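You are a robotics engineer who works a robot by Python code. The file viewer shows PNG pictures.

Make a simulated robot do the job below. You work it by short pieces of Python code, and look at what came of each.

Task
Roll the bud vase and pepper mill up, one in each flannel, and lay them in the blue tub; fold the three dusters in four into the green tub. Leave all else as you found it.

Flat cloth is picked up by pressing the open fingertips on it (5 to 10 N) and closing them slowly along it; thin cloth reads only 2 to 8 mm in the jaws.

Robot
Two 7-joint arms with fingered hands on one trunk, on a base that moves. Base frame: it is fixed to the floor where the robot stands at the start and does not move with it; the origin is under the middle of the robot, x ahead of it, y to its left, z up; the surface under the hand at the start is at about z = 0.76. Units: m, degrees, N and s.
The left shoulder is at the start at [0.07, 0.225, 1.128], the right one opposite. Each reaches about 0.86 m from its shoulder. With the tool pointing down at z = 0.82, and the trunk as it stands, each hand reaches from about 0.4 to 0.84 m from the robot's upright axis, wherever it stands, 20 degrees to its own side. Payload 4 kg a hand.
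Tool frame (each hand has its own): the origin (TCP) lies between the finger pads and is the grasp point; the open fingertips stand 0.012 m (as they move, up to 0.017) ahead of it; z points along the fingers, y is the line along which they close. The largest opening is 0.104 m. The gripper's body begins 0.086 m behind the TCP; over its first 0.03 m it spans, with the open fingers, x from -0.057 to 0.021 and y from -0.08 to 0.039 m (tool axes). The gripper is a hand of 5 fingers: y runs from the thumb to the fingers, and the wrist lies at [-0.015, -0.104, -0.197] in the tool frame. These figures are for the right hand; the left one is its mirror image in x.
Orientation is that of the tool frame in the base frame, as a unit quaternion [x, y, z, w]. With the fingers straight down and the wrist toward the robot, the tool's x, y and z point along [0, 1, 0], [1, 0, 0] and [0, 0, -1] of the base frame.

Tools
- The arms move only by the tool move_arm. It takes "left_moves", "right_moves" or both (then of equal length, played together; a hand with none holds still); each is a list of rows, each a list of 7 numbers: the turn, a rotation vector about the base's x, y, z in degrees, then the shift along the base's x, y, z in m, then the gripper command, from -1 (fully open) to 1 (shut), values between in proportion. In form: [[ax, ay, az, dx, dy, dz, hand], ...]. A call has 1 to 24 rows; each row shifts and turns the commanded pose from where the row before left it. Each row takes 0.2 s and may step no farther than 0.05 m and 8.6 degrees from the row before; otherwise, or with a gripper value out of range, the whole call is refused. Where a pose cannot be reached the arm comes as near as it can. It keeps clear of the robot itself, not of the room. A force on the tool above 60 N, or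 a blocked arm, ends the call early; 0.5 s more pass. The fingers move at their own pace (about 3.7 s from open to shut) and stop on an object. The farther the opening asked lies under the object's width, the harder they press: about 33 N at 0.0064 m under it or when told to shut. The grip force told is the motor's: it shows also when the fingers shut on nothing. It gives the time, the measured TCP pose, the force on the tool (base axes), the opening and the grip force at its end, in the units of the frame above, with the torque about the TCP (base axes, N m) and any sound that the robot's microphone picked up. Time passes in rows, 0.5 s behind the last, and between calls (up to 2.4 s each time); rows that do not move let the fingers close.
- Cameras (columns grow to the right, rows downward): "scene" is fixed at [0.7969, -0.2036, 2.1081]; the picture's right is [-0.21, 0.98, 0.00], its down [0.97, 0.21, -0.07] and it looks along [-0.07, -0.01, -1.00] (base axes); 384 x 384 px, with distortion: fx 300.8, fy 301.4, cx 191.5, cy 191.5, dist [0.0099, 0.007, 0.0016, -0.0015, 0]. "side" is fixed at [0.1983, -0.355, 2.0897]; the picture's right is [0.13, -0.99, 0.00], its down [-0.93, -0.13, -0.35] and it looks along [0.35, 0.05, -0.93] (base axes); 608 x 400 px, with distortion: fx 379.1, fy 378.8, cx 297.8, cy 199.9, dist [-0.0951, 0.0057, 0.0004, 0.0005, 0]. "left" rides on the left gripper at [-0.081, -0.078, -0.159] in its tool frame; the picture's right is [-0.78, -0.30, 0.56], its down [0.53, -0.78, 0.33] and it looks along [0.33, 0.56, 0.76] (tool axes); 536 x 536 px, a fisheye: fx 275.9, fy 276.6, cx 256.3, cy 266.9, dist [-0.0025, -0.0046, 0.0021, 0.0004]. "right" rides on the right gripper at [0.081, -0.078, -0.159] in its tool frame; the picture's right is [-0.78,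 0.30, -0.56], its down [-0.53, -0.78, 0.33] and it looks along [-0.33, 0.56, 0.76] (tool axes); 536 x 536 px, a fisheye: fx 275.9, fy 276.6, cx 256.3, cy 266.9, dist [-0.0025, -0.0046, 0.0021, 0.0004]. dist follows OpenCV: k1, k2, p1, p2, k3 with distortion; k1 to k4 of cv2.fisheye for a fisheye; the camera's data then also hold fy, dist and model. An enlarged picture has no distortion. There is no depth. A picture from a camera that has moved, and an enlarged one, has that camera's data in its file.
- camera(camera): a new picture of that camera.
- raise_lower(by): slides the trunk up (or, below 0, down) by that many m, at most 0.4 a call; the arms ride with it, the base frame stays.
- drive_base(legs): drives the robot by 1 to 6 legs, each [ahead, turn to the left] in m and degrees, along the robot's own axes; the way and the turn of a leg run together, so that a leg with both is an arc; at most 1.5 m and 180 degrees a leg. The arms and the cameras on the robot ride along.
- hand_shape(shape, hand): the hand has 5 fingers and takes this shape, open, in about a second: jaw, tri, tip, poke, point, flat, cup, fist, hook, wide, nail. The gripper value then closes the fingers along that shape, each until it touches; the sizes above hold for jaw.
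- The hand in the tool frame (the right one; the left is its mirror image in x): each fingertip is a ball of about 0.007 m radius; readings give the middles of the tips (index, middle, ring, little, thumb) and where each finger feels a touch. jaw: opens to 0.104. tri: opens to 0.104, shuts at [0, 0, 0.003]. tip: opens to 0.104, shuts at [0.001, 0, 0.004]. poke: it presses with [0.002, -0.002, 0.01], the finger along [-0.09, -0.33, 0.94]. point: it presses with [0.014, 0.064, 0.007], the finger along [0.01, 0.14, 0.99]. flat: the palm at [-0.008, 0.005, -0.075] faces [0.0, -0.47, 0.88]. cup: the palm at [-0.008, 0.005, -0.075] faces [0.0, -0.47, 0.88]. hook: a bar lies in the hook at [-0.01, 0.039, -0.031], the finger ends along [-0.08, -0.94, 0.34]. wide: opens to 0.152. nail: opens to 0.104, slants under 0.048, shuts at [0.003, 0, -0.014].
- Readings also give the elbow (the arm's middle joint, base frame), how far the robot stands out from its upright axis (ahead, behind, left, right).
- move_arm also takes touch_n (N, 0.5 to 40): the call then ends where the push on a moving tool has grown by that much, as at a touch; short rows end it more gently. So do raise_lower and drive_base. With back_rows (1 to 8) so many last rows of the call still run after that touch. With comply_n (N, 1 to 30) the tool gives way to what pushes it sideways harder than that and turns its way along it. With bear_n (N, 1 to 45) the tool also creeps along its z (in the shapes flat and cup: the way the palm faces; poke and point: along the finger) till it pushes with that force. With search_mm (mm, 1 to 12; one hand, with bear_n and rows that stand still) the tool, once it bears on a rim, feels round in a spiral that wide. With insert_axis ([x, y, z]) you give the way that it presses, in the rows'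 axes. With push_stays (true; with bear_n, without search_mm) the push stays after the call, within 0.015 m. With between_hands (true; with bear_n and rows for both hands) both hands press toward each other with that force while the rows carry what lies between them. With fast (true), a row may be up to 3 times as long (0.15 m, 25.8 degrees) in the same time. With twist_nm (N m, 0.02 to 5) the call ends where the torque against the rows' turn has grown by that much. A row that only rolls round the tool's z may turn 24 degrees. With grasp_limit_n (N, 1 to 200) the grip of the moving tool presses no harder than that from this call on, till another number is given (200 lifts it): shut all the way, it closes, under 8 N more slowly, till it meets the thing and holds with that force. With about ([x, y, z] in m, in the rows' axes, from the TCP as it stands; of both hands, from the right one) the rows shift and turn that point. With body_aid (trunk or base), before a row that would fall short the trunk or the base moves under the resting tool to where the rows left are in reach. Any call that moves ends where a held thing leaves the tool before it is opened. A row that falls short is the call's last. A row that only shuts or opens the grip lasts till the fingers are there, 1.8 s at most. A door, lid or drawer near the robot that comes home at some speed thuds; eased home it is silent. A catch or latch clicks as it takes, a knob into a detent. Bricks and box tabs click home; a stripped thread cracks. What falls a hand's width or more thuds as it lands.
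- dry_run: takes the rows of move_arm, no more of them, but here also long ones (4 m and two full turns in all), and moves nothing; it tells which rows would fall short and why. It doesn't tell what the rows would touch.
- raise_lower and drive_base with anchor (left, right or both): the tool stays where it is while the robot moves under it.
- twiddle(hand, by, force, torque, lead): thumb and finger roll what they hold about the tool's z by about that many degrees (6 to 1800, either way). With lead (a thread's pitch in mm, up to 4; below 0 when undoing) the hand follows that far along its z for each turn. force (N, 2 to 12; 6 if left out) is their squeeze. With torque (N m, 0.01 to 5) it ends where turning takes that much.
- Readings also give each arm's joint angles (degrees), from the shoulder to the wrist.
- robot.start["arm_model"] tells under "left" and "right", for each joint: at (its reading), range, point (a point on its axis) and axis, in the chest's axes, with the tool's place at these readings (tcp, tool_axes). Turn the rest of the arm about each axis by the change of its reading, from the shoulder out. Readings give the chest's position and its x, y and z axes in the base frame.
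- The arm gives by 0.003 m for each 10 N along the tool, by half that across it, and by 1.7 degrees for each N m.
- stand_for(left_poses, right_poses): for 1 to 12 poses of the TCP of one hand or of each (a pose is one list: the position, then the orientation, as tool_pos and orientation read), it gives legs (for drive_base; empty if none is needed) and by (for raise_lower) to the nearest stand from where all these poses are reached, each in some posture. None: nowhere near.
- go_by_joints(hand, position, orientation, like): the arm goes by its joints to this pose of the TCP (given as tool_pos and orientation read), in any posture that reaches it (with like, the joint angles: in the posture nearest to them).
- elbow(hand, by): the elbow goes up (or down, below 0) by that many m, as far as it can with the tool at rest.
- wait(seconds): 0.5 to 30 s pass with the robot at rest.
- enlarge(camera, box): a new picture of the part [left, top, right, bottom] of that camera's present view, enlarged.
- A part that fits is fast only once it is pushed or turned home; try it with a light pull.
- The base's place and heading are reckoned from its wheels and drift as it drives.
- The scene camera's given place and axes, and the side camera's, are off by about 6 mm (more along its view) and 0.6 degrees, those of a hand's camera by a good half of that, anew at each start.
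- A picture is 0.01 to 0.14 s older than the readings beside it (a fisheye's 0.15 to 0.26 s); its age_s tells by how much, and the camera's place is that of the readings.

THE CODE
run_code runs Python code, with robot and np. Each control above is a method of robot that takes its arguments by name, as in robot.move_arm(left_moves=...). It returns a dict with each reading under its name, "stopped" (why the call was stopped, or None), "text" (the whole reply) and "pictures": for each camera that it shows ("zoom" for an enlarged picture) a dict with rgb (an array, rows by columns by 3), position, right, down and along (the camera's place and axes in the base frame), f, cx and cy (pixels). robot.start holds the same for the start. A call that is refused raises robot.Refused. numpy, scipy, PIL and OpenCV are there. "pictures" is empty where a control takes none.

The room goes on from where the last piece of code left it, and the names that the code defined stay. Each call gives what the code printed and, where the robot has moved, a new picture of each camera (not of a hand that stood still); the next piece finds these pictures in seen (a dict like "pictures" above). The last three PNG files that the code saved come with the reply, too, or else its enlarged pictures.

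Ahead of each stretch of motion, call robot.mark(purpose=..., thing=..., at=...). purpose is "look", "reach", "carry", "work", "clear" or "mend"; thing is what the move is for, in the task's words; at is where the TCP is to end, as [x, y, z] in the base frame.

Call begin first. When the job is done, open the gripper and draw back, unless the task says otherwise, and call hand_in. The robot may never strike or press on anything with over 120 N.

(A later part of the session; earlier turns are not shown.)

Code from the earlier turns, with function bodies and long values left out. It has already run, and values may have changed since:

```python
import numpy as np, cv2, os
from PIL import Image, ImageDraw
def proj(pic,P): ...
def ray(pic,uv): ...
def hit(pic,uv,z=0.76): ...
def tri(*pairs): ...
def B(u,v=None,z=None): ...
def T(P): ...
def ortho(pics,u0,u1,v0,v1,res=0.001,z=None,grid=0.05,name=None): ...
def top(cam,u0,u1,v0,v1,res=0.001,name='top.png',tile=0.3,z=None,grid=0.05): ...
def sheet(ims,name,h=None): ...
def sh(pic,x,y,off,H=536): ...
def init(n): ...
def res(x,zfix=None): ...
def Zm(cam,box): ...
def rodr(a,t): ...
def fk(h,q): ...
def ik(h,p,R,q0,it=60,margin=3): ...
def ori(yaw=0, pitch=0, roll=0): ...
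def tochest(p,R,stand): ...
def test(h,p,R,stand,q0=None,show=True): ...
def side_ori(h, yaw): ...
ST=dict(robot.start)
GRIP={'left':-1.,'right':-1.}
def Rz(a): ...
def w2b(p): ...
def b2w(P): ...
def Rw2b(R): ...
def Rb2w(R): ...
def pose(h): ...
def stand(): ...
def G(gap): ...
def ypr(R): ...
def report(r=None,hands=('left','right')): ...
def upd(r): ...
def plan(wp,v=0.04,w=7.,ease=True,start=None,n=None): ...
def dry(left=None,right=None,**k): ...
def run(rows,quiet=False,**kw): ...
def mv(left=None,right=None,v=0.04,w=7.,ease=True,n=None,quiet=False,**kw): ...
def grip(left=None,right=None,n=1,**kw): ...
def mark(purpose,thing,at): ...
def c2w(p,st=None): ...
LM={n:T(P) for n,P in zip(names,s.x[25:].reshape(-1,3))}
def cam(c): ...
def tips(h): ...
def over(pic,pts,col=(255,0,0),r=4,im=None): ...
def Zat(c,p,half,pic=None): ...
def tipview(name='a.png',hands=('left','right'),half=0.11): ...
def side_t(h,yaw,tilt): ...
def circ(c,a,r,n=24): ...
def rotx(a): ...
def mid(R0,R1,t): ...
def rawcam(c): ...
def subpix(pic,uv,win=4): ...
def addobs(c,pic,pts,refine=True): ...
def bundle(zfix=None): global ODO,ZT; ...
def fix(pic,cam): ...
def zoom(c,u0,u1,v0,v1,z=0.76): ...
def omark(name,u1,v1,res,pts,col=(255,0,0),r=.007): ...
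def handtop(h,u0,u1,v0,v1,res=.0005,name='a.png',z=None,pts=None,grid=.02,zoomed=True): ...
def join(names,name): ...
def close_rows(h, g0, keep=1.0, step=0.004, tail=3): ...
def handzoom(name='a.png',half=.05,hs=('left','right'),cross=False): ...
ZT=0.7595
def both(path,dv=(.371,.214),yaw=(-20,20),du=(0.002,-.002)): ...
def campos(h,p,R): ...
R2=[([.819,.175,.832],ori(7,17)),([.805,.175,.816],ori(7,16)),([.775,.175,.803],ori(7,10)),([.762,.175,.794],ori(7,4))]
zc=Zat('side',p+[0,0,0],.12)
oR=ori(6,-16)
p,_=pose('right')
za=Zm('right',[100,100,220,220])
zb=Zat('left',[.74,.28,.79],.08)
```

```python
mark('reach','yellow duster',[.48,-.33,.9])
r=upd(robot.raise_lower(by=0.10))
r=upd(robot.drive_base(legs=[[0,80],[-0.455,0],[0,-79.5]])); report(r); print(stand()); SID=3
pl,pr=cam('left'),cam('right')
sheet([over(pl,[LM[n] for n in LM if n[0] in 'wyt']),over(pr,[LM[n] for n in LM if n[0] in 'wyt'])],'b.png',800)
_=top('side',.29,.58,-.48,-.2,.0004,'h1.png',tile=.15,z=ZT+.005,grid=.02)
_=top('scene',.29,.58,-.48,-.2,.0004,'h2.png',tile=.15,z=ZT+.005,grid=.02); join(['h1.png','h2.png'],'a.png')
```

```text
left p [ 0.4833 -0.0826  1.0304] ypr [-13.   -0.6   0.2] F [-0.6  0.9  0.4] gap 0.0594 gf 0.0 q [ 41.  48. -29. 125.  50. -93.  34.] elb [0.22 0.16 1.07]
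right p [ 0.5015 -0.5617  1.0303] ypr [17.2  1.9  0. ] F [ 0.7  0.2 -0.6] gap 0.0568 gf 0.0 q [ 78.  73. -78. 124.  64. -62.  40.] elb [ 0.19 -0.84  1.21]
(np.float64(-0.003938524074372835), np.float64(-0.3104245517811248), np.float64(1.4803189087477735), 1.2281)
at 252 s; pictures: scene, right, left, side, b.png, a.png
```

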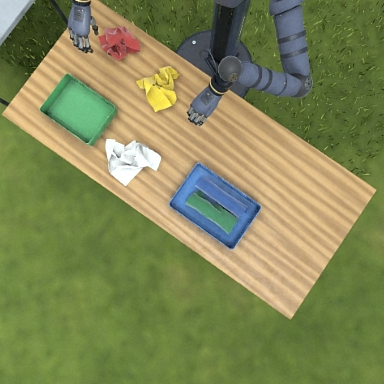

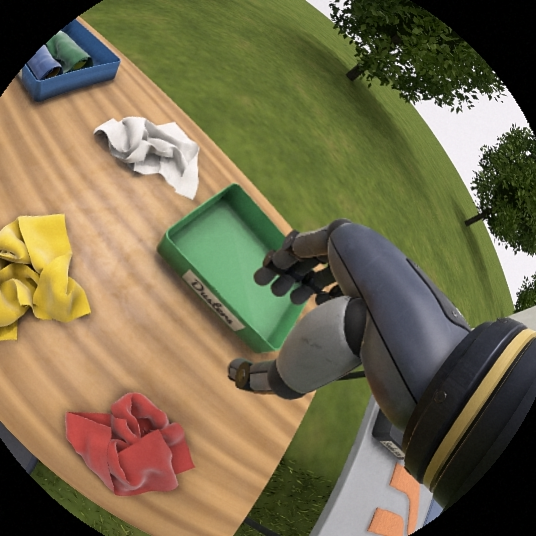

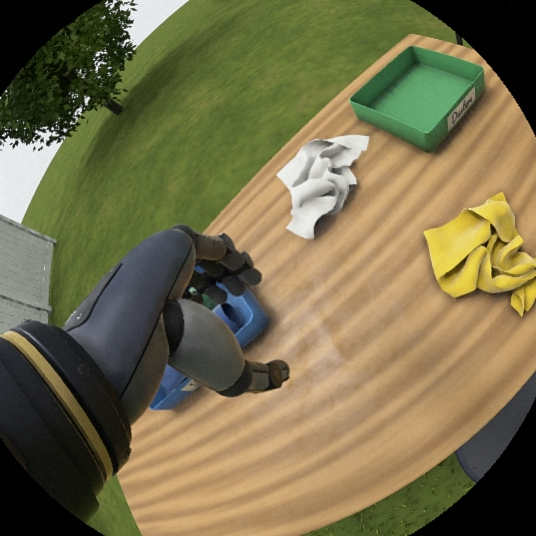

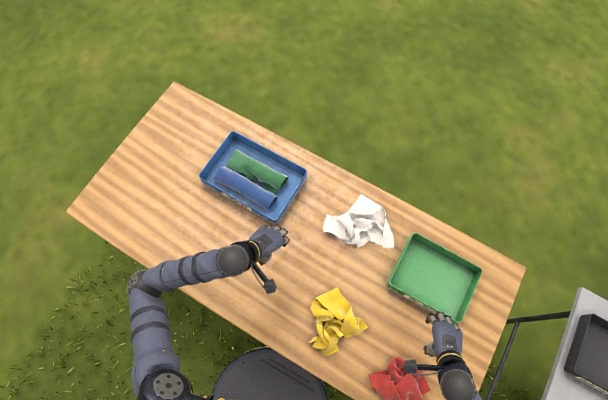

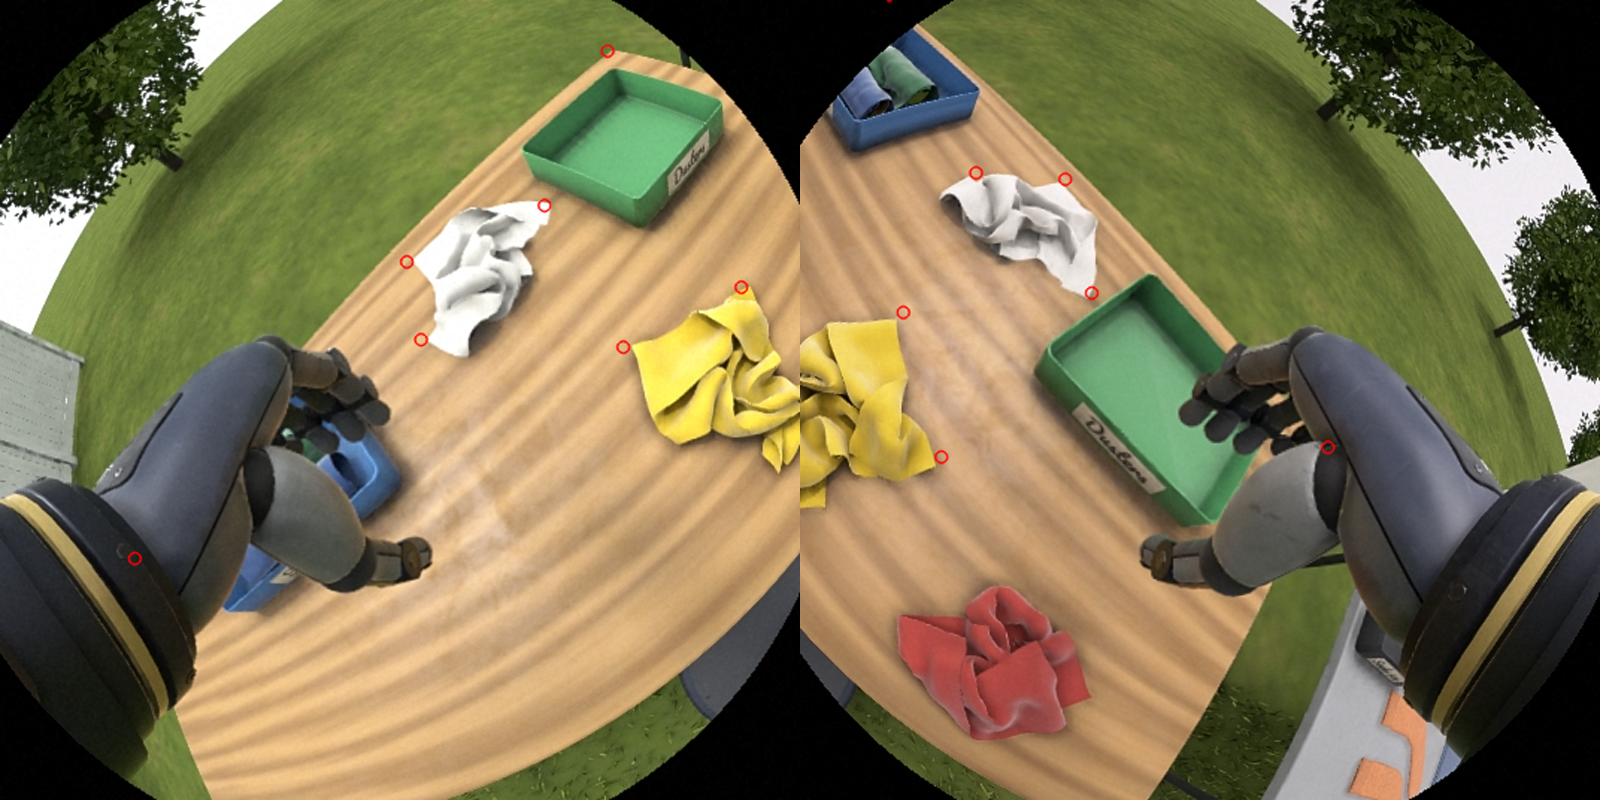

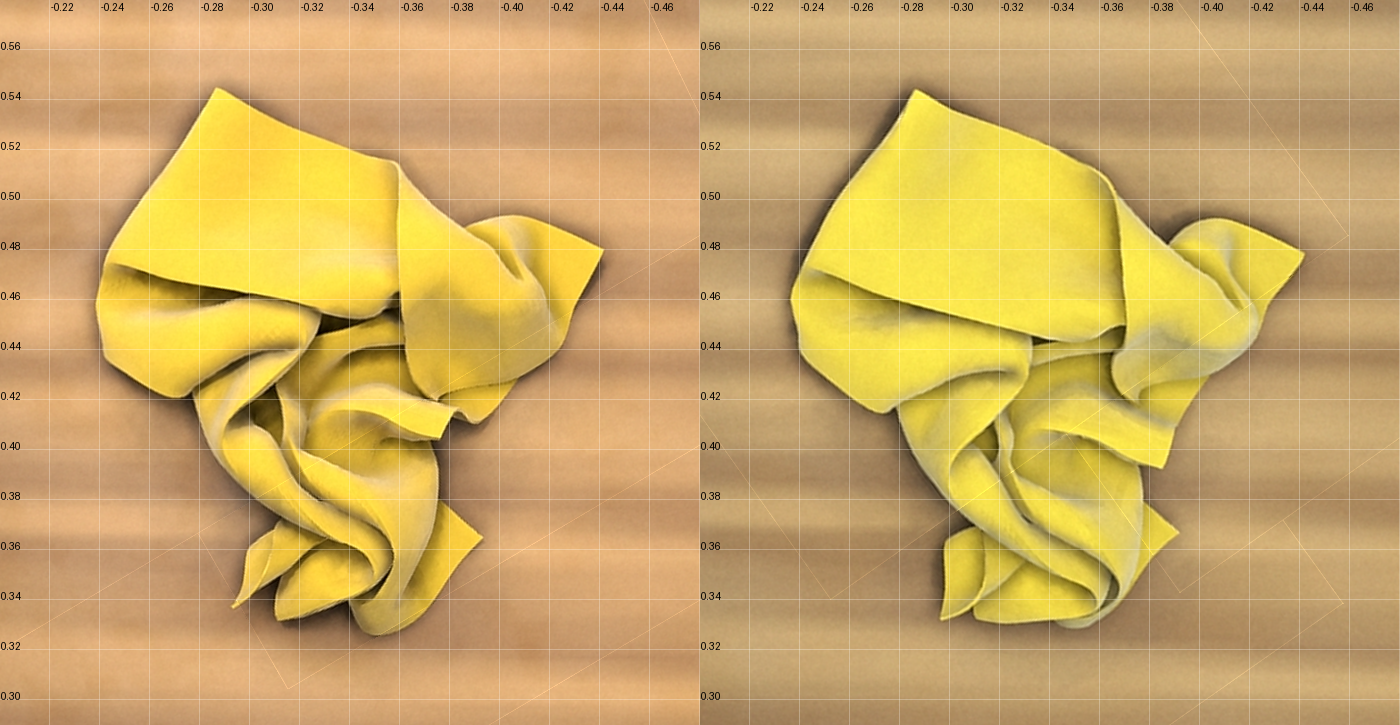

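```python
pl,pr=rawcam('left'),rawcam('right')
gl=dict(wT=(277,175),wR=(369,137),yT=(424,232),yR=(502,192),tFR=(412,34)); gr=dict(wR=(194,199),yT=(64,214),yR=(90,313))
ims=[]
for pic,g in((pl,gl),(pr,gr)):
    for n,uv in g.items():
        q=subpix(pic,uv,3); x,y=uv; c=cv2.resize(np.ascontiguousarray(pic['rgb'][y-12:y+13,x-12:x+13]),(200,200),interpolation=cv2.INTER_CUBIC)
        cv2.circle(c,(int((q[0]-x+12.5)*8),int((q[1]-y+12.5)*8)),4,(255,0,0),1); ims.append(c); print(n,q)
sheet(ims,'a.png')
addobs('left',pl,gl); addobs('right',pr,gr)
bundle(zfix=.7595)
for n in LM: print(n,LM[n])
print(stand())
tipview('b.png',half=.1)
```

```text
wT [275.6309 174.0712]
wR [368.5826 135.8988]
yT [422.6916 231.5508]
yR [501.8962 191.3318]
tFR [412.  34.]
wR [192.1117 199.2886]
yT [ 64.1177 213.8324]
yR [ 90.0375 312.3787]
cost 34.546008627176576 zt 0.7593577546394692
side [-0.0015 -0.0021  0.0007] [-0.5245 -0.0864  0.1787]
scene [ 0.0012 -0.0031  0.0101] [-0.2188 -0.3529  0.2759]
left [-0.0031 -0.0015 -0.0053] [-0.1629 -0.2332  0.1837]
right [ 0.     -0.0009  0.0029] [-0.1135 -0.0161  0.0807]
{0: array([0., 0., 0.]), 1: array([-0.0012, -0.0002, -0.2433]), 3: array([0.0068, 0.0012, 0.2005])}
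bFL [0.6098 0.3961 0.7614]
bFR [0.6073 0.153  0.7611]
bNL [0.2996 0.402  0.7615]
bNR [0.2966 0.1595 0.7614]
gFL [0.6109 0.0853 0.7612]
gFR [ 0.6088 -0.1573  0.7615]
gNL [0.3004 0.0922 0.7613]
gNR [ 0.2977 -0.1509  0.7614]
mill [ 0.8044 -0.1279  0.9297]
tFL [0.9529 0.7355 0.7591]
tFR [ 0.9575 -0.8623  0.7584]
tNL [0.2558 0.733  0.7592]
vase [0.8662 0.6721 0.925 ]
wL [ 0.7621 -0.1293  0.7625]
wR [ 0.7725 -0.398   0.765 ]
wT [ 0.8975 -0.2008  0.7632]
yR [ 0.4791 -0.445   0.771 ]
yT [ 0.5443 -0.2896  0.7681]
(np.float64(0.007463359533458056), np.float64(-0.3098679501710433), np.float64(1.9004872293810418), 1.2281)
at 252 s; pictures: a.png, b.png
```

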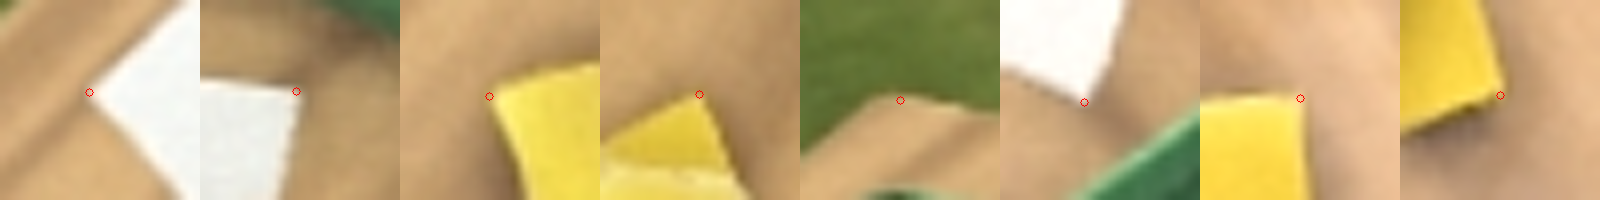

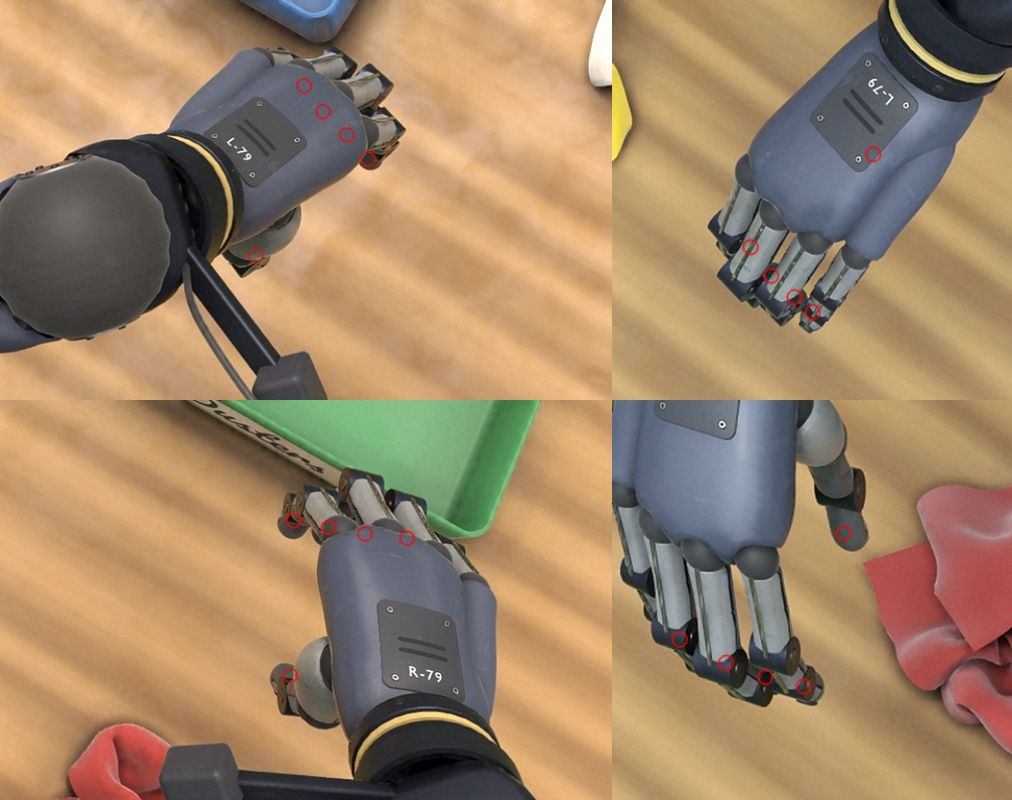

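```python
za=Zat('left',[.45,-.34,.77],.12); zb=Zat('right',[.47,-.36,.77],.11)
sheet([za['rgb'],zb['rgb']],'a.png',800)
C=stand()
for h,p,R in [('left',[.51,-.30,.773],ori(-73,2)),('right',[.468,-.42,.773],ori(21,2)),('right',[.47,-.425,.773],ori(111,2)),('left',[.52,-.3,.773],ori(-140,2)),('left',[.5,-.22,1.08],ori(-45,30)),('right',[.5,-.4,1.08],ori(45,30)),('left',[.5,-.22,1.08],ori(-45,10)),('left',[.5,-.22,1.08],ori(-110,30)),('left',[.58,-.22,.775],ori(-110,0))]:
    test(h,p,R,C,ST[h+'_joint angles'])
```

```text
left [ 0.51  -0.3    0.773] err 0.000 mar 45 [ 39.  22. -61.  82.  64. -54. -33.] elbow [0.28 0.33 0.99] wrist [0.49 0.1  0.97]
right [ 0.468 -0.42   0.773] err 0.000 mar 32 [ 39.  46. -79. 112.  13. -56.  62.] elbow [ 0.22 -0.45  1.04] wrist [ 0.36 -0.18  0.97]
right [ 0.47  -0.425  0.773] err 0.000 mar 50 [ 48.  38. -72.  81.  99. -65. -81.] elbow [ 0.27 -0.42  1.05] wrist [ 0.51 -0.23  0.97]
left [ 0.52  -0.3    0.773] err 0.000 mar 22 [  59.   -1.  -71.   33.   94.  -88. -114.] elbow [0.36 0.2  1.06] wrist [0.61 0.05 0.97]
left [ 0.5  -0.22  1.08] err 0.000 mar 14 [ 37.  44. -33. 130.  53. -56.  14.] elbow [0.23 0.45 1.04] wrist [0.38 0.22 1.2 ]
right [ 0.5  -0.4   1.08] err 0.000 mar 11 [ 66.  66. -70. 133.  46. -35.  40.] elbow [ 0.21 -0.52  1.17] wrist [ 0.36 -0.25  1.2 ]
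left [ 0.5  -0.22  1.08] err 0.000 mar 22 [ 63.  44. -52. 122.  65. -71.  22.] elbow [0.3  0.44 1.13] wrist [0.41 0.18 1.26]
left [ 0.5  -0.22  1.08] err 0.000 mar 25 [ 58.  31. -41.  82. 121. -90. -65.] elbow [0.32 0.38 1.09] wrist [0.58 0.24 1.2 ]
left [ 0.58  -0.22   0.775] err 0.000 mar 33 [ 56.  10. -59.  39.  89. -79. -97.] elbow [0.35 0.27 1.05] wrist [0.63 0.16 0.97]
at 252 s; pictures: a.png
```

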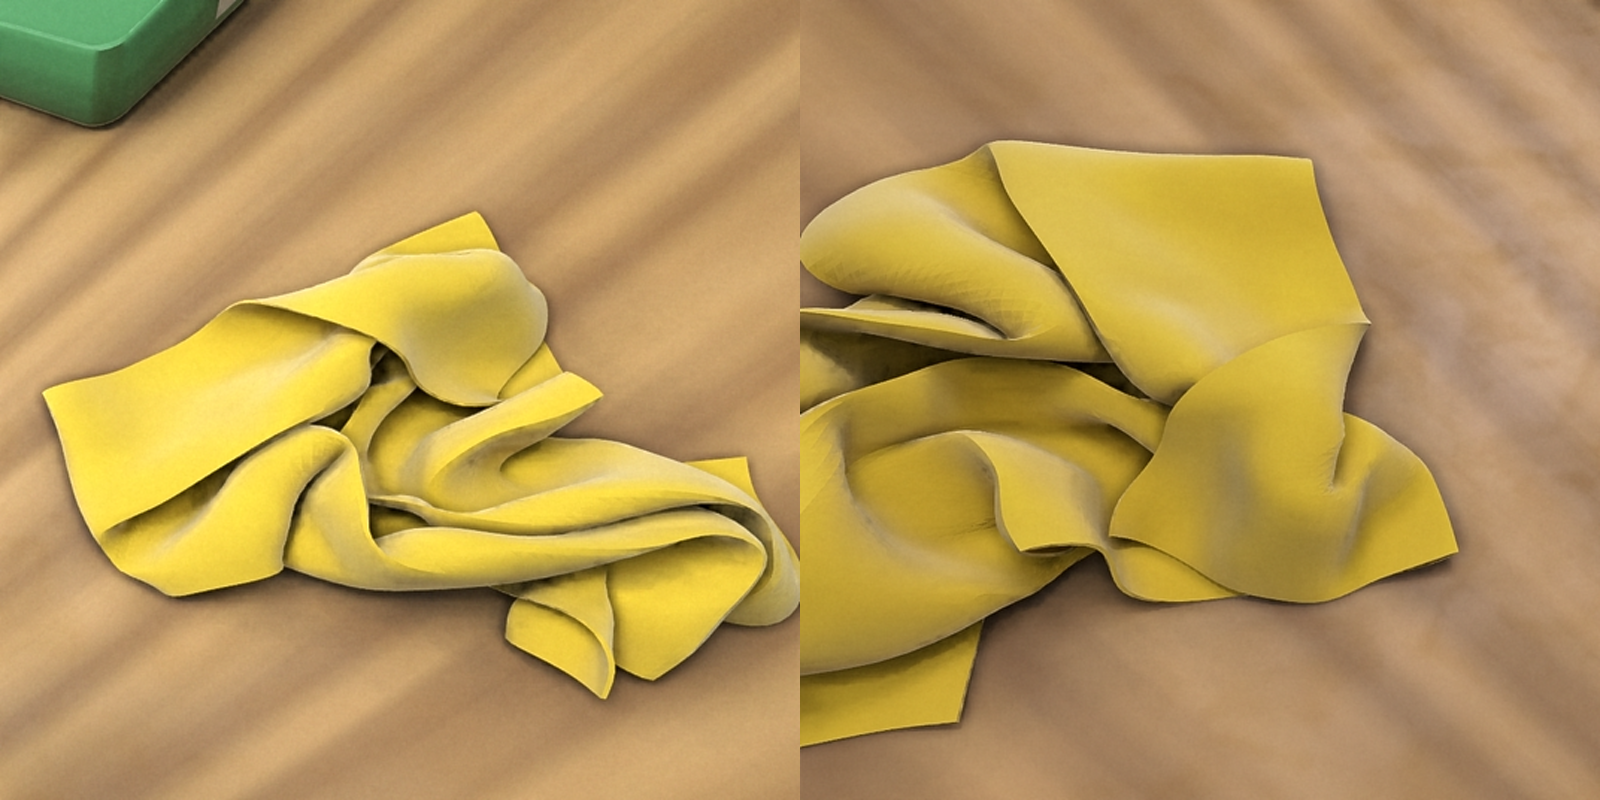

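```python
za=Zat('left',[.465,-.385,.785],.055); zb=Zat('right',[.465,-.39,.78],.055); zc=Zat('scene',[.465,-.39,.78],.065); zd=Zat('side',[.465,-.39,.78],.06)
Image.fromarray(np.vstack([np.hstack([cv2.resize(za['rgb'],(700,700)),cv2.resize(zb['rgb'],(700,700))]),np.hstack([cv2.resize(zc['rgb'],(553,553)),cv2.resize(zd['rgb'],(847,553))])])).save('a.png')
```

```text
at 252 s; pictures: a.png
```

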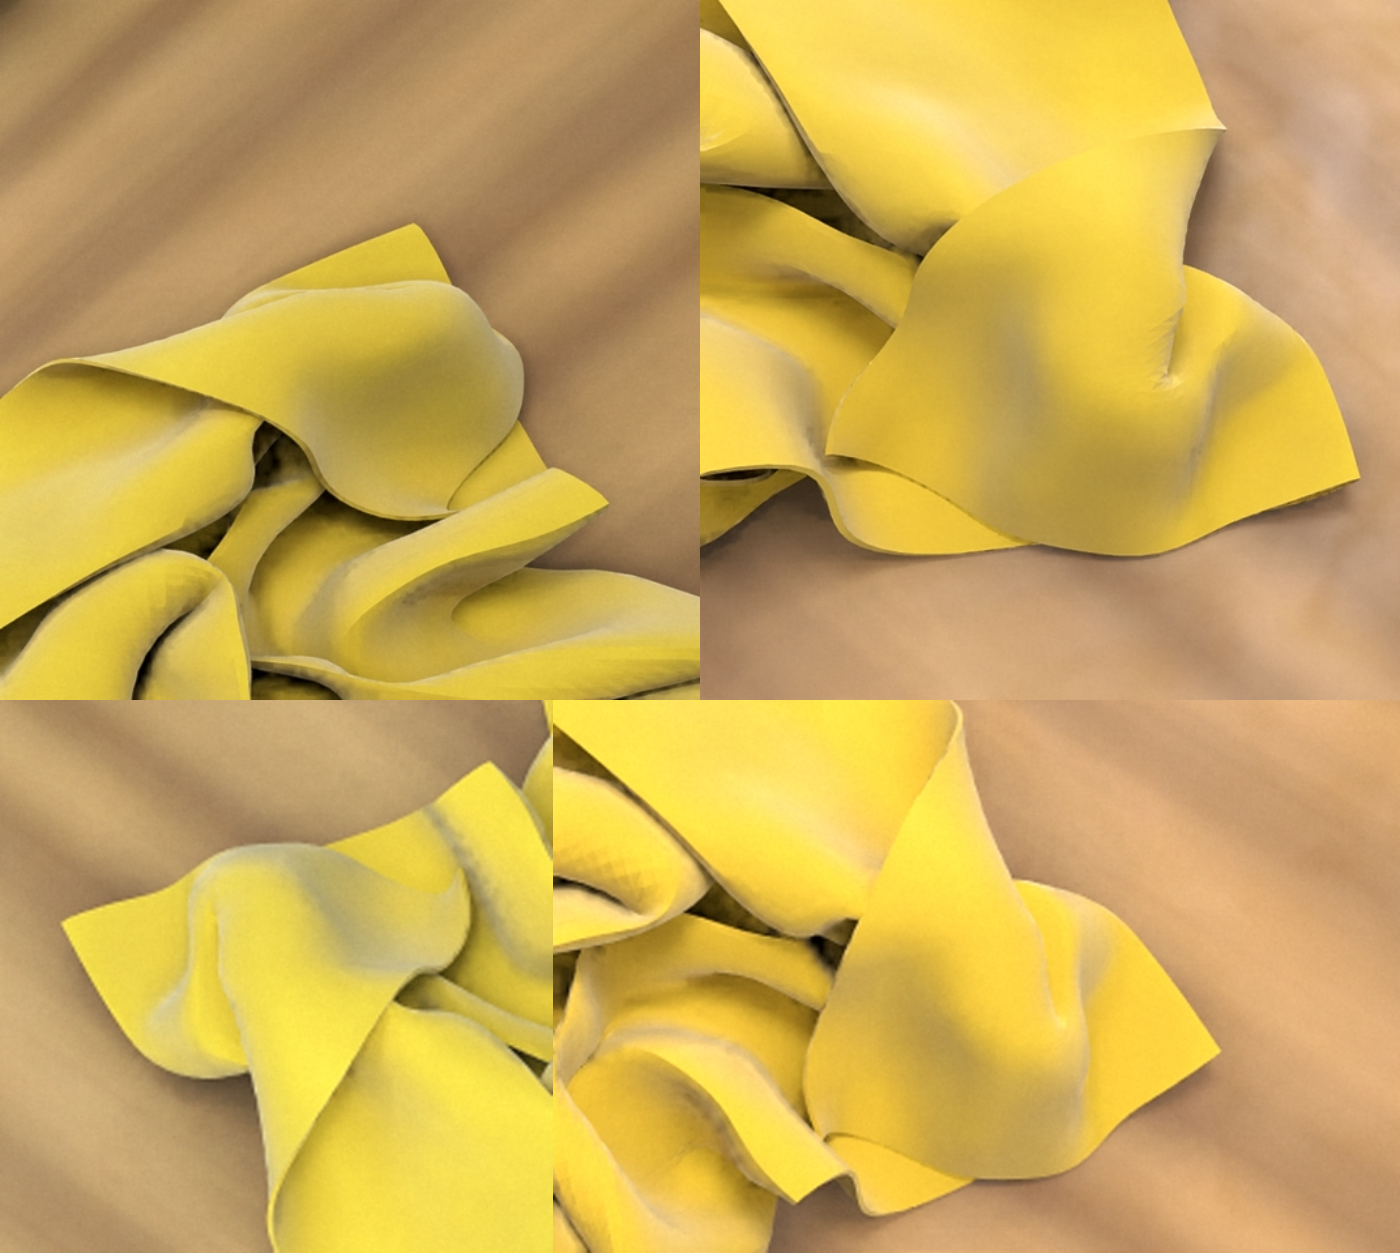

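```python
def quad(p,half,name='a.png'):
    zs=[Zat('left',p,half),Zat('right',p,half),Zat('scene',p,half*1.15),Zat('side',p,half*1.05)]
    Image.fromarray(np.vstack([np.hstack([cv2.resize(zs[0]['rgb'],(700,700),interpolation=cv2.INTER_CUBIC),cv2.resize(zs[1]['rgb'],(700,700),interpolation=cv2.INTER_CUBIC)]),np.hstack([cv2.resize(zs[2]['rgb'],(553,553),interpolation=cv2.INTER_CUBIC),cv2.resize(zs[3]['rgb'],(847,553),interpolation=cv2.INTER_CUBIC)])])).save(name)
    return zs
def qpick(zs,x,y):
    if y<700: i=0 if x<700 else 1; x0=700*i; y0=0; W=H=700
    else: i=2 if x<553 else 3; x0=0 if i==2 else 553; y0=700; W=553 if i==2 else 847; H=553
    h,w=zs[i]['rgb'].shape[:2]; return zs[i],[(x-x0+.5)*w/W-.5,(y-y0+.5)*h/H-.5]
def qtri(zs,*xy):
    P,e=tri(*[qpick(zs,*q) for q in xy]); print(T(P),np.round(e,4)); return T(P)
qa=quad([.485,-.285,.775],.06,'a.png'); qb=quad([.37,-.335,.775],.06,'b.png')
```

```text
at 252 s; pictures: a.png, b.png
```

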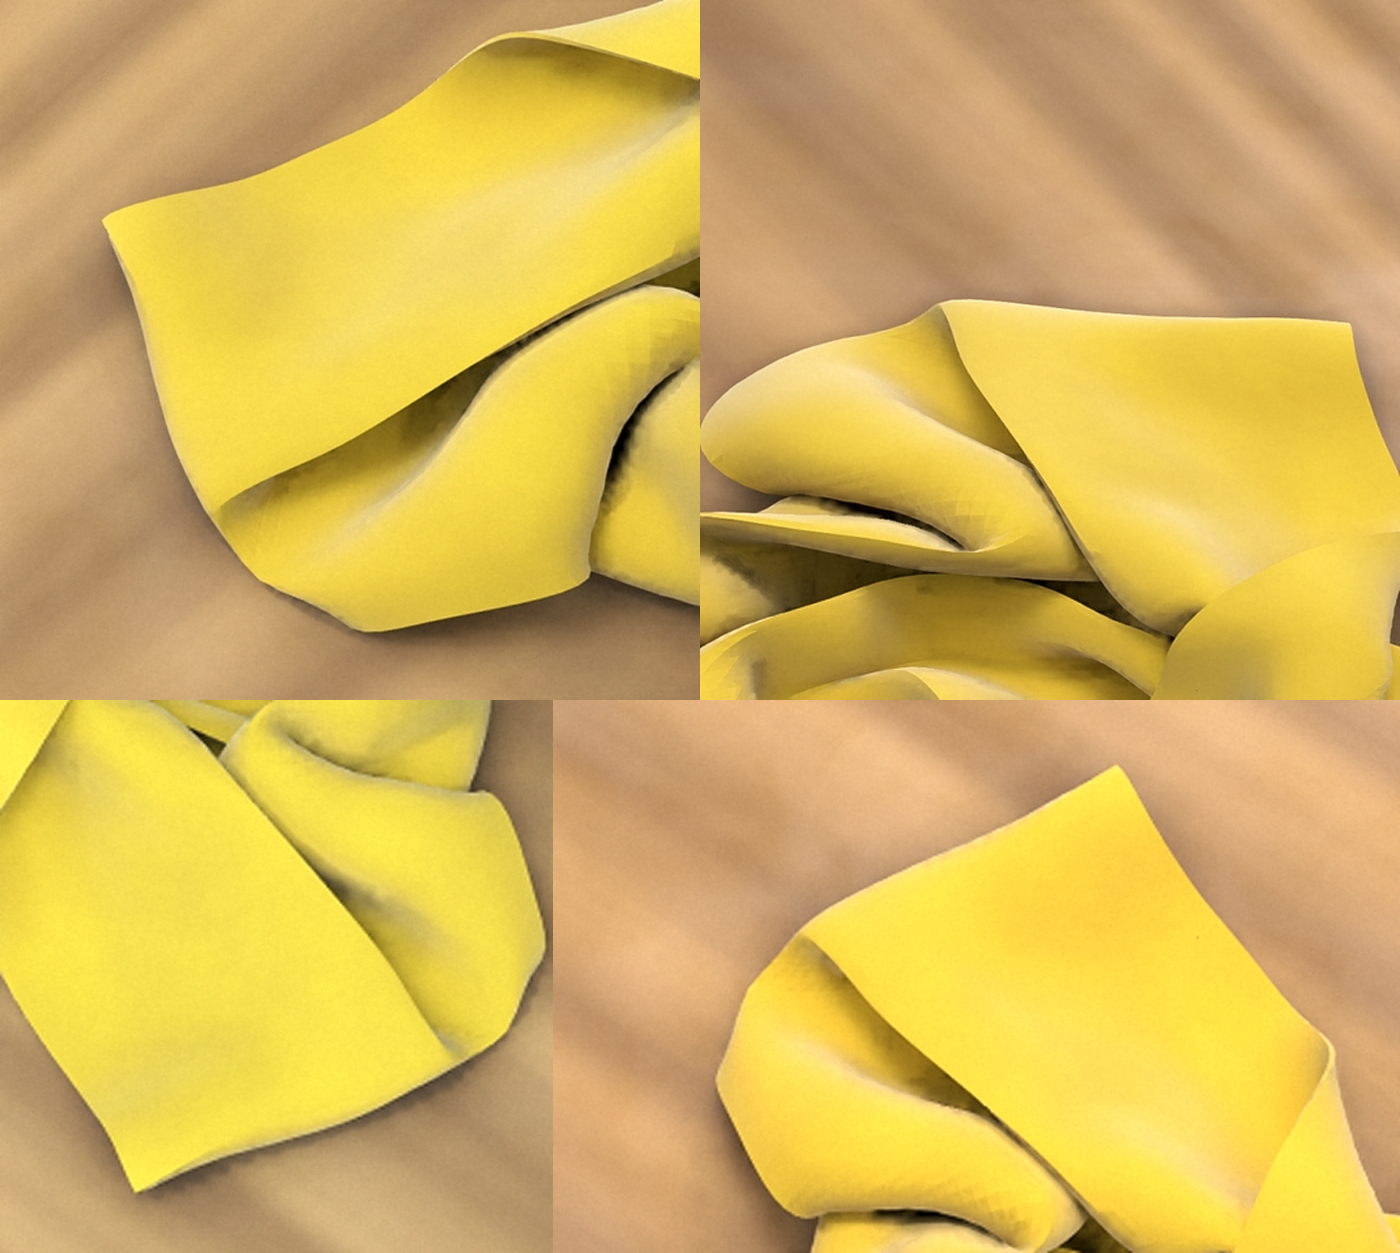

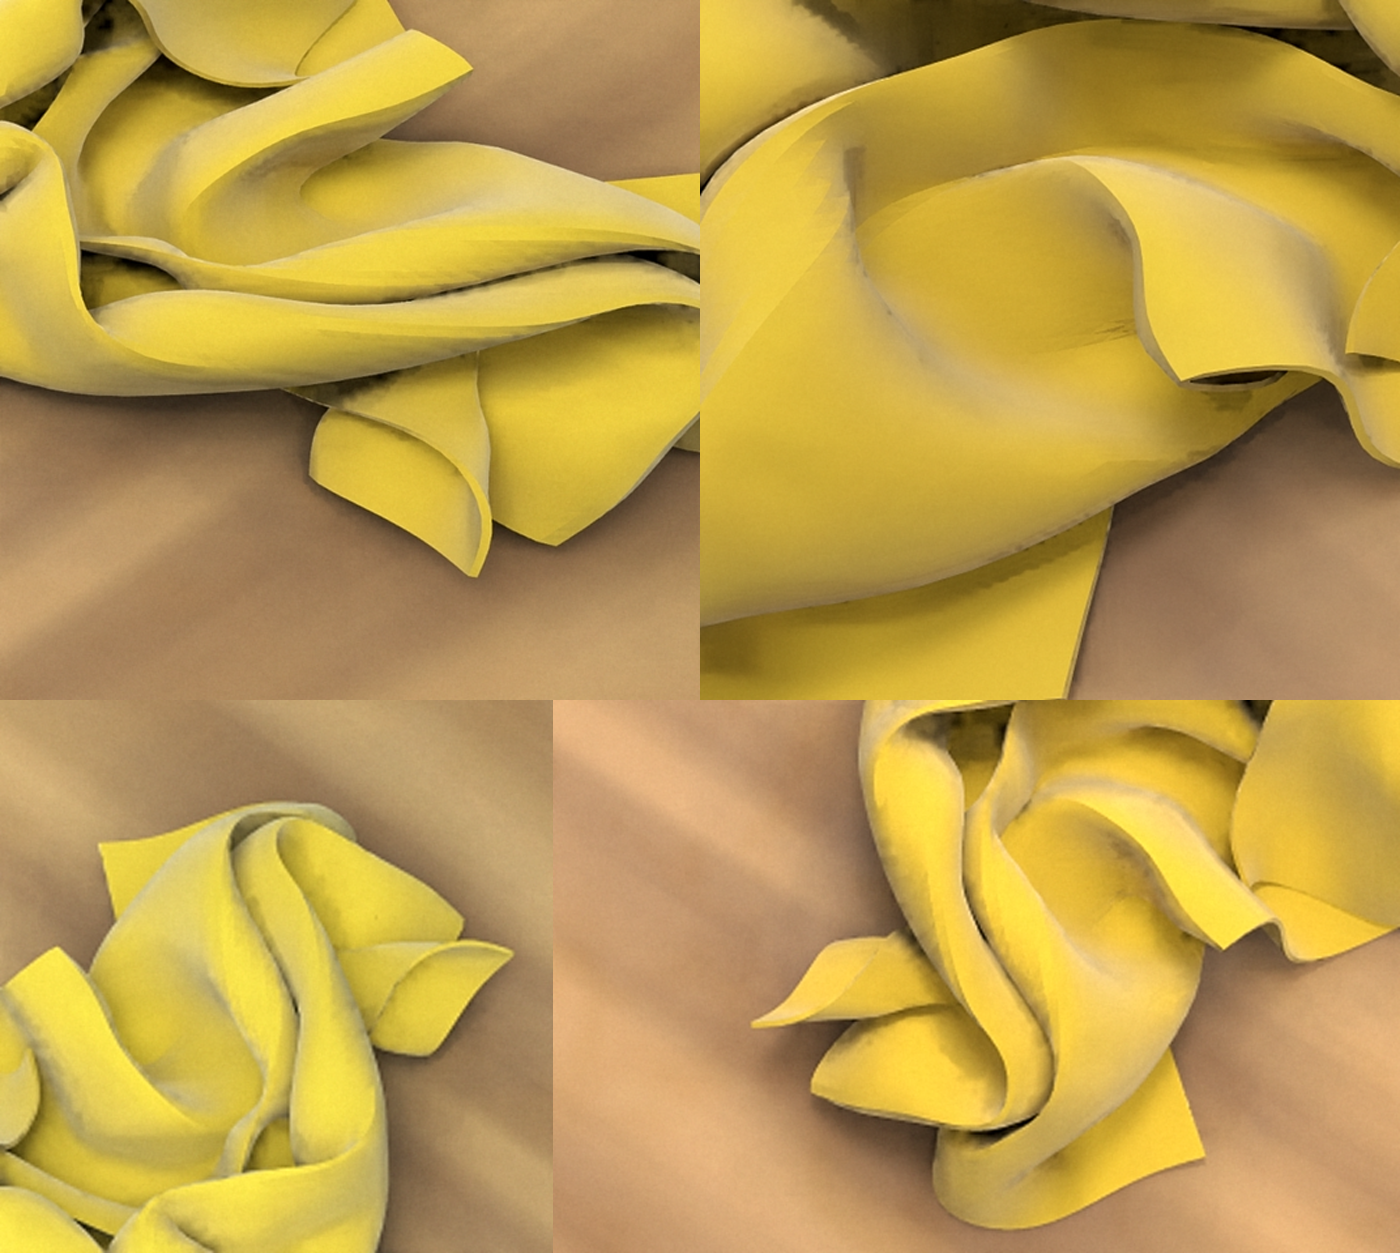

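```python
qc=[za,zb,zc,zd]
print('E'); E=qtri(qc,(447,512),(826,454),(830,1137))
print('B'); qtri(qc,(415,224),(1360,479),(63,921),(1220,1051))
print('curl'); qtri(qc,(60,360),(1222,128),(957,705))
print('nearby fold tip'); qtri(qc,(608,503),(488,763),(795,1201))
print('A'); qtri(qa,(104,219),(1351,323),(135,1191),(1118,766))
print('A fold end'); qtri(qa,(220,512),(942,303),(805,936))
print('C'); qtri(qb,(100,843),(1204,1158))
print('D'); qtri(qb,(476,576),(514,953),(752,1025))
print('F'); qtri(qb,(556,545),(464,920),(812,1090))
# dense heights by plane sweep between the two fixed and the two hand views
def sweep(pics,u0,u1,v0,v1,res=.001,zs=np.arange(.758,.82,.0015),win=9):
    cost=[]
    for z in zs:
        ims=[cv2.cvtColor(ortho(p,u0,u1,v0,v1,res,z,None),cv2.COLOR_RGB2GRAY).astype(np.float32) for p in pics]
        ns=[]
        for g in ims:
            g=g-cv2.GaussianBlur(g,(0,0),5); ns.append(g/np.sqrt(cv2.GaussianBlur(g*g,(0,0),4)+4))
        cost.append(cv2.GaussianBlur(np.var(ns,0),(0,0),win/3))
    return zs[np.argmin(cost,0)]
H=sweep([za,zb,zc,zd],.39,.53,-.45,-.32)
base=ortho(zd,.39,.53,-.45,-.32,.0002,.78,.01,'h1.png')
hm=cv2.applyColorMap(np.uint8(np.clip((H-.758)/.05,0,1)*255),cv2.COLORMAP_JET)[...,::-1]
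Image.fromarray(cv2.resize(hm,(650,700),interpolation=cv2.INTER_NEAREST)).save('h2.png'); join(['h1.png','h2.png'],'a.png')
```

```text
E
[ 0.4195 -0.3785  0.7703] [0.0013 0.0023 0.001 ]
B
[ 0.4792 -0.4449  0.7699] [0.0014 0.0017 0.0018 0.0014]
curl
[ 0.5102 -0.3618  0.7877] [0.0031 0.0016 0.0042]
nearby fold tip
[ 0.403  -0.3753  0.8024] [0.0016 0.0014 0.0002]
A
[ 0.5439 -0.2899  0.7672] [0.0013 0.0005 0.0009 0.0008]
A fold end
[ 0.4731 -0.2472  0.7705] [0.001  0.0005 0.0015]
C
[ 0.3648 -0.3962  0.7613] [0.0003 0.0003]
D
[ 0.3369 -0.2955  0.7831] [0.002  0.0017 0.0003]
F
[ 0.3322 -0.314   0.7691] [0.0018 0.0017 0.0003]
at 252 s; pictures: a.png
```

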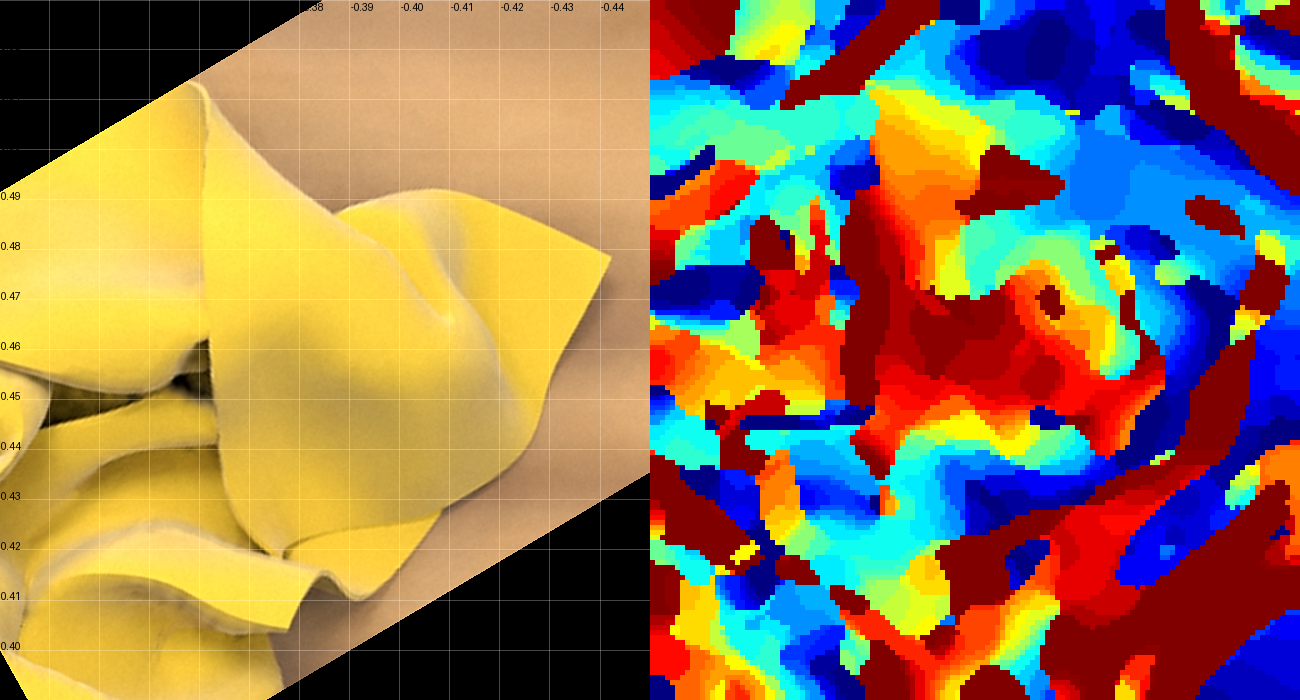

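```python
def still(hs,n): return {h:np.array([[0,0,0,0,0,0,GRIP[h]]]*n,float) for h in hs}
def press_pinch(hs,gap=.04,press=8,hold=7,keep=0,npress=4,shift=None):
    r=run(still(hs,npress),bear_n=press,quiet=True)
    for h in hs: print(h,'pressed z %.4f'%pose(h)[0][2],'F',np.round(T(ST[h+'_force']),1),'tips z',tips(h)[:,2])
    rows={h:close_rows(h,gap,keep=keep,step=.003) for h in hs}
    if shift:
        for h in shift:
            n=len(rows[h])-3; rows[h][:n,3:6]+=B(np.array(shift[h],float))/n
    r=run(rows,bear_n=hold,grasp_limit_n=20)
    for h in hs: print(ST[h+'_fingertips'])
    return r
oL=ori(-65,2); gL=np.array([.508,-.30,.7765])
mark('reach','yellow duster',gL)
L=[([.505,-.27,.88],ori(-55,2),G(.04)),(gL+[0,0,.035],oL),(gL+[0,0,.012],oL)]
r=dry(L)
if 'every row is in reach' in r['text']:
    r=mv(L,v=.035,quiet=True)
    r=mv([(gL,oL)],v=.006,quiet=True)
    r=press_pinch(['left'])
    handzoom(half=.06,hs=('left',))
```

```text
11 rows: every row is in reach
left fingertips at the last pose, as now bent (base frame): [[0.339, -0.51, 0.786], [0.356, -0.511, 0.786], [0.372, -0.51, 0.79], [0.387, -0.51, 0.802], [0.343, -0.435, 0.784]]
left pressed z 0.7734 F [-2.4  1.7  9.5] tips z [0.7694 0.7706 0.7743 0.787  0.7694]
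left p [ 0.5088 -0.3014  0.771 ] ypr [-64.9   2.2   0.2] F [-1.2 -1.   7.8] gap 0.0000 gf 19.8 q [ 35.  21. -57.  86.  54. -54. -23.] elb [0.25 0.02 0.98]
  > left joints allow a turn about the tool's z of: [110.0, -90.0]
[[-0.0109, -0.001, 0.0032], [0.011, -0.0003, 0.0033], [0.0271, -0.0001, 0.0002], [0.0423, 0.0015, -0.0122], [0.0, 0.0033, 0.0019]]
at 265 s; pictures: scene, left, side, a.png
```

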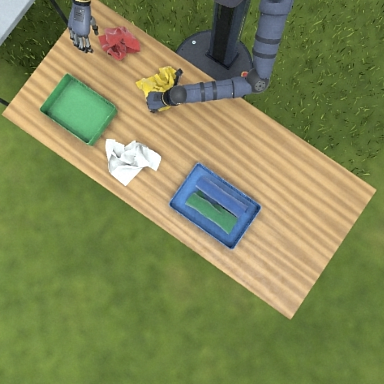

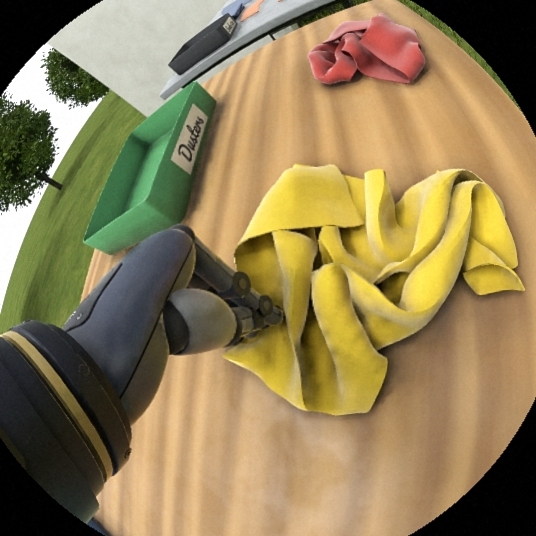

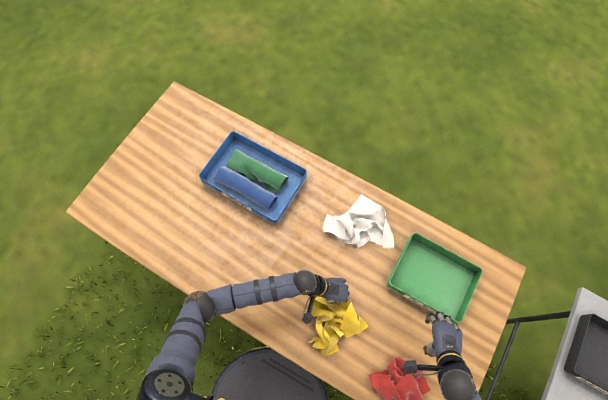

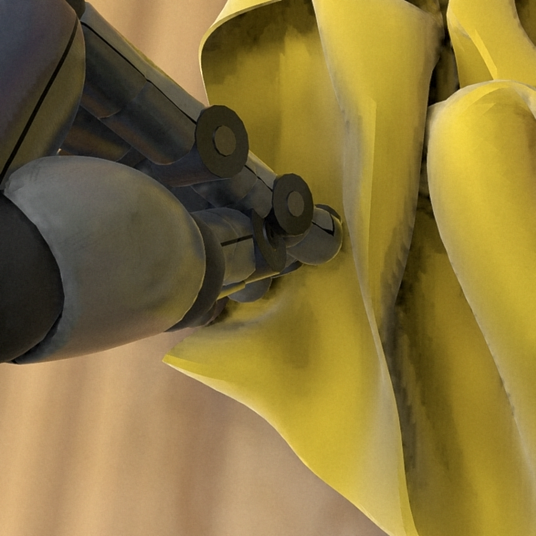

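```python
mark('carry','yellow duster',[.5,-.27,1.1])
p,_=pose('left')
r=mv([(p+[0,0,.012],oL),(p+[0,.003,.045],oL)],v=.006)
print(ST['left_fingertips'])
za=Zat('left',pose('left')[0],.08); zb=Zat('right',pose('left')[0],.08); sheet([za['rgb'],zb['rgb']],'a.png')
```

```text
left p [ 0.5081 -0.2977  0.8124] ypr [-65.1   1.9  -0. ] F [-0.4  0.2  0.2] gap 0.0000 gf 2.9 q [ 37.  23. -56.  92.  54. -59. -18.] elb [0.26 0.03 0.99]
  > left joints allow a turn about the tool's z of: [150.0, -100.0]
[[-0.0094, 0.0022, 0.0038], [0.0134, 0.0022, 0.0042], [0.0268, 0.0043, -0.0002], [0.0423, 0.0059, -0.0118], [0.0014, 0.0, 0.0004]]
at 267 s; pictures: scene, left, side, a.png
```

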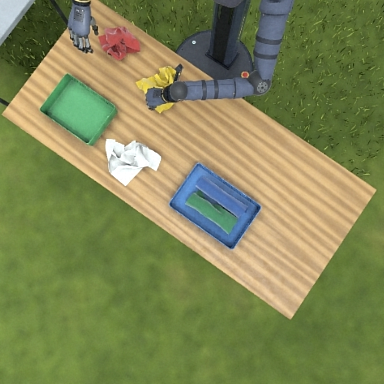

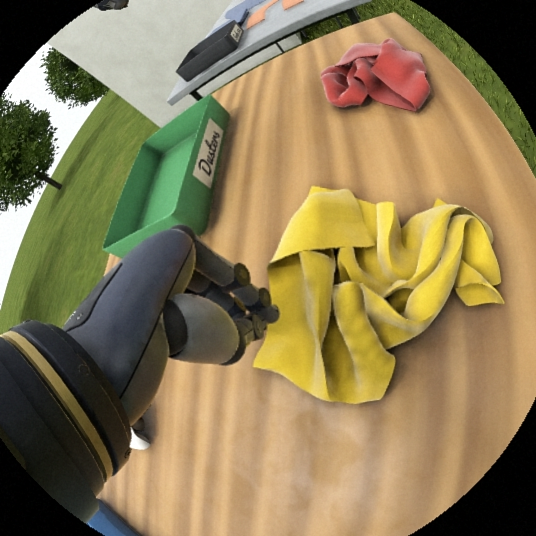

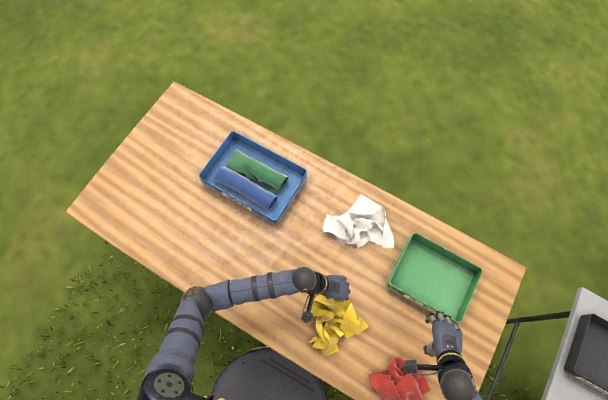

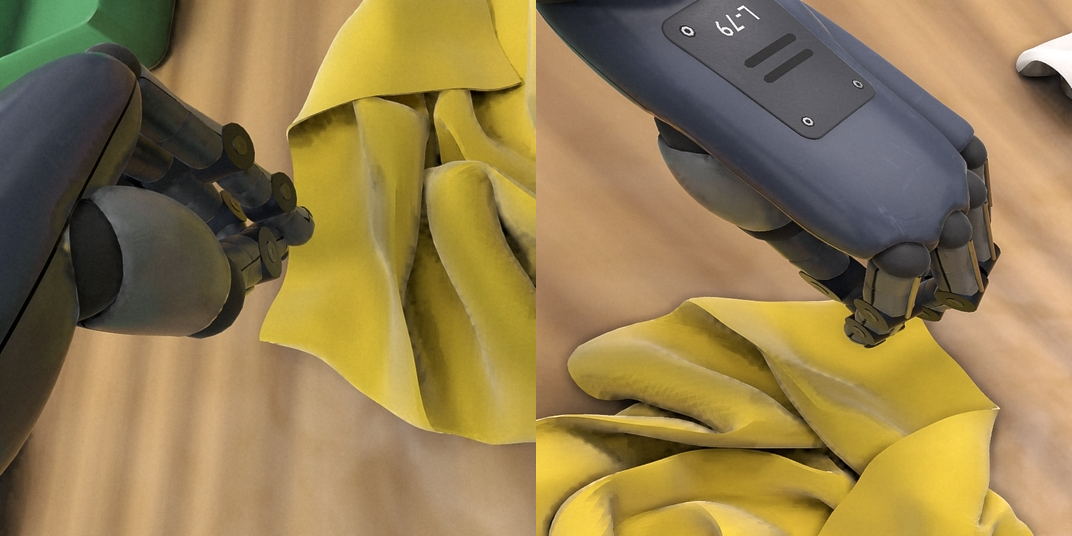

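```python
handtop('left',.40,.58,-.45,-.2,res=.0004,name='h1.png',z=ZT+.007); handtop('right',.40,.58,-.45,-.2,res=.0004,name='h2.png',z=ZT+.007)
ortho(qa[3],.40,.58,-.45,-.2,.0004,ZT+.007,.02,'h3.png')
join(['h1.png','h2.png','h3.png'],'a.png')
```

```text
at 267 s; pictures: a.png
```

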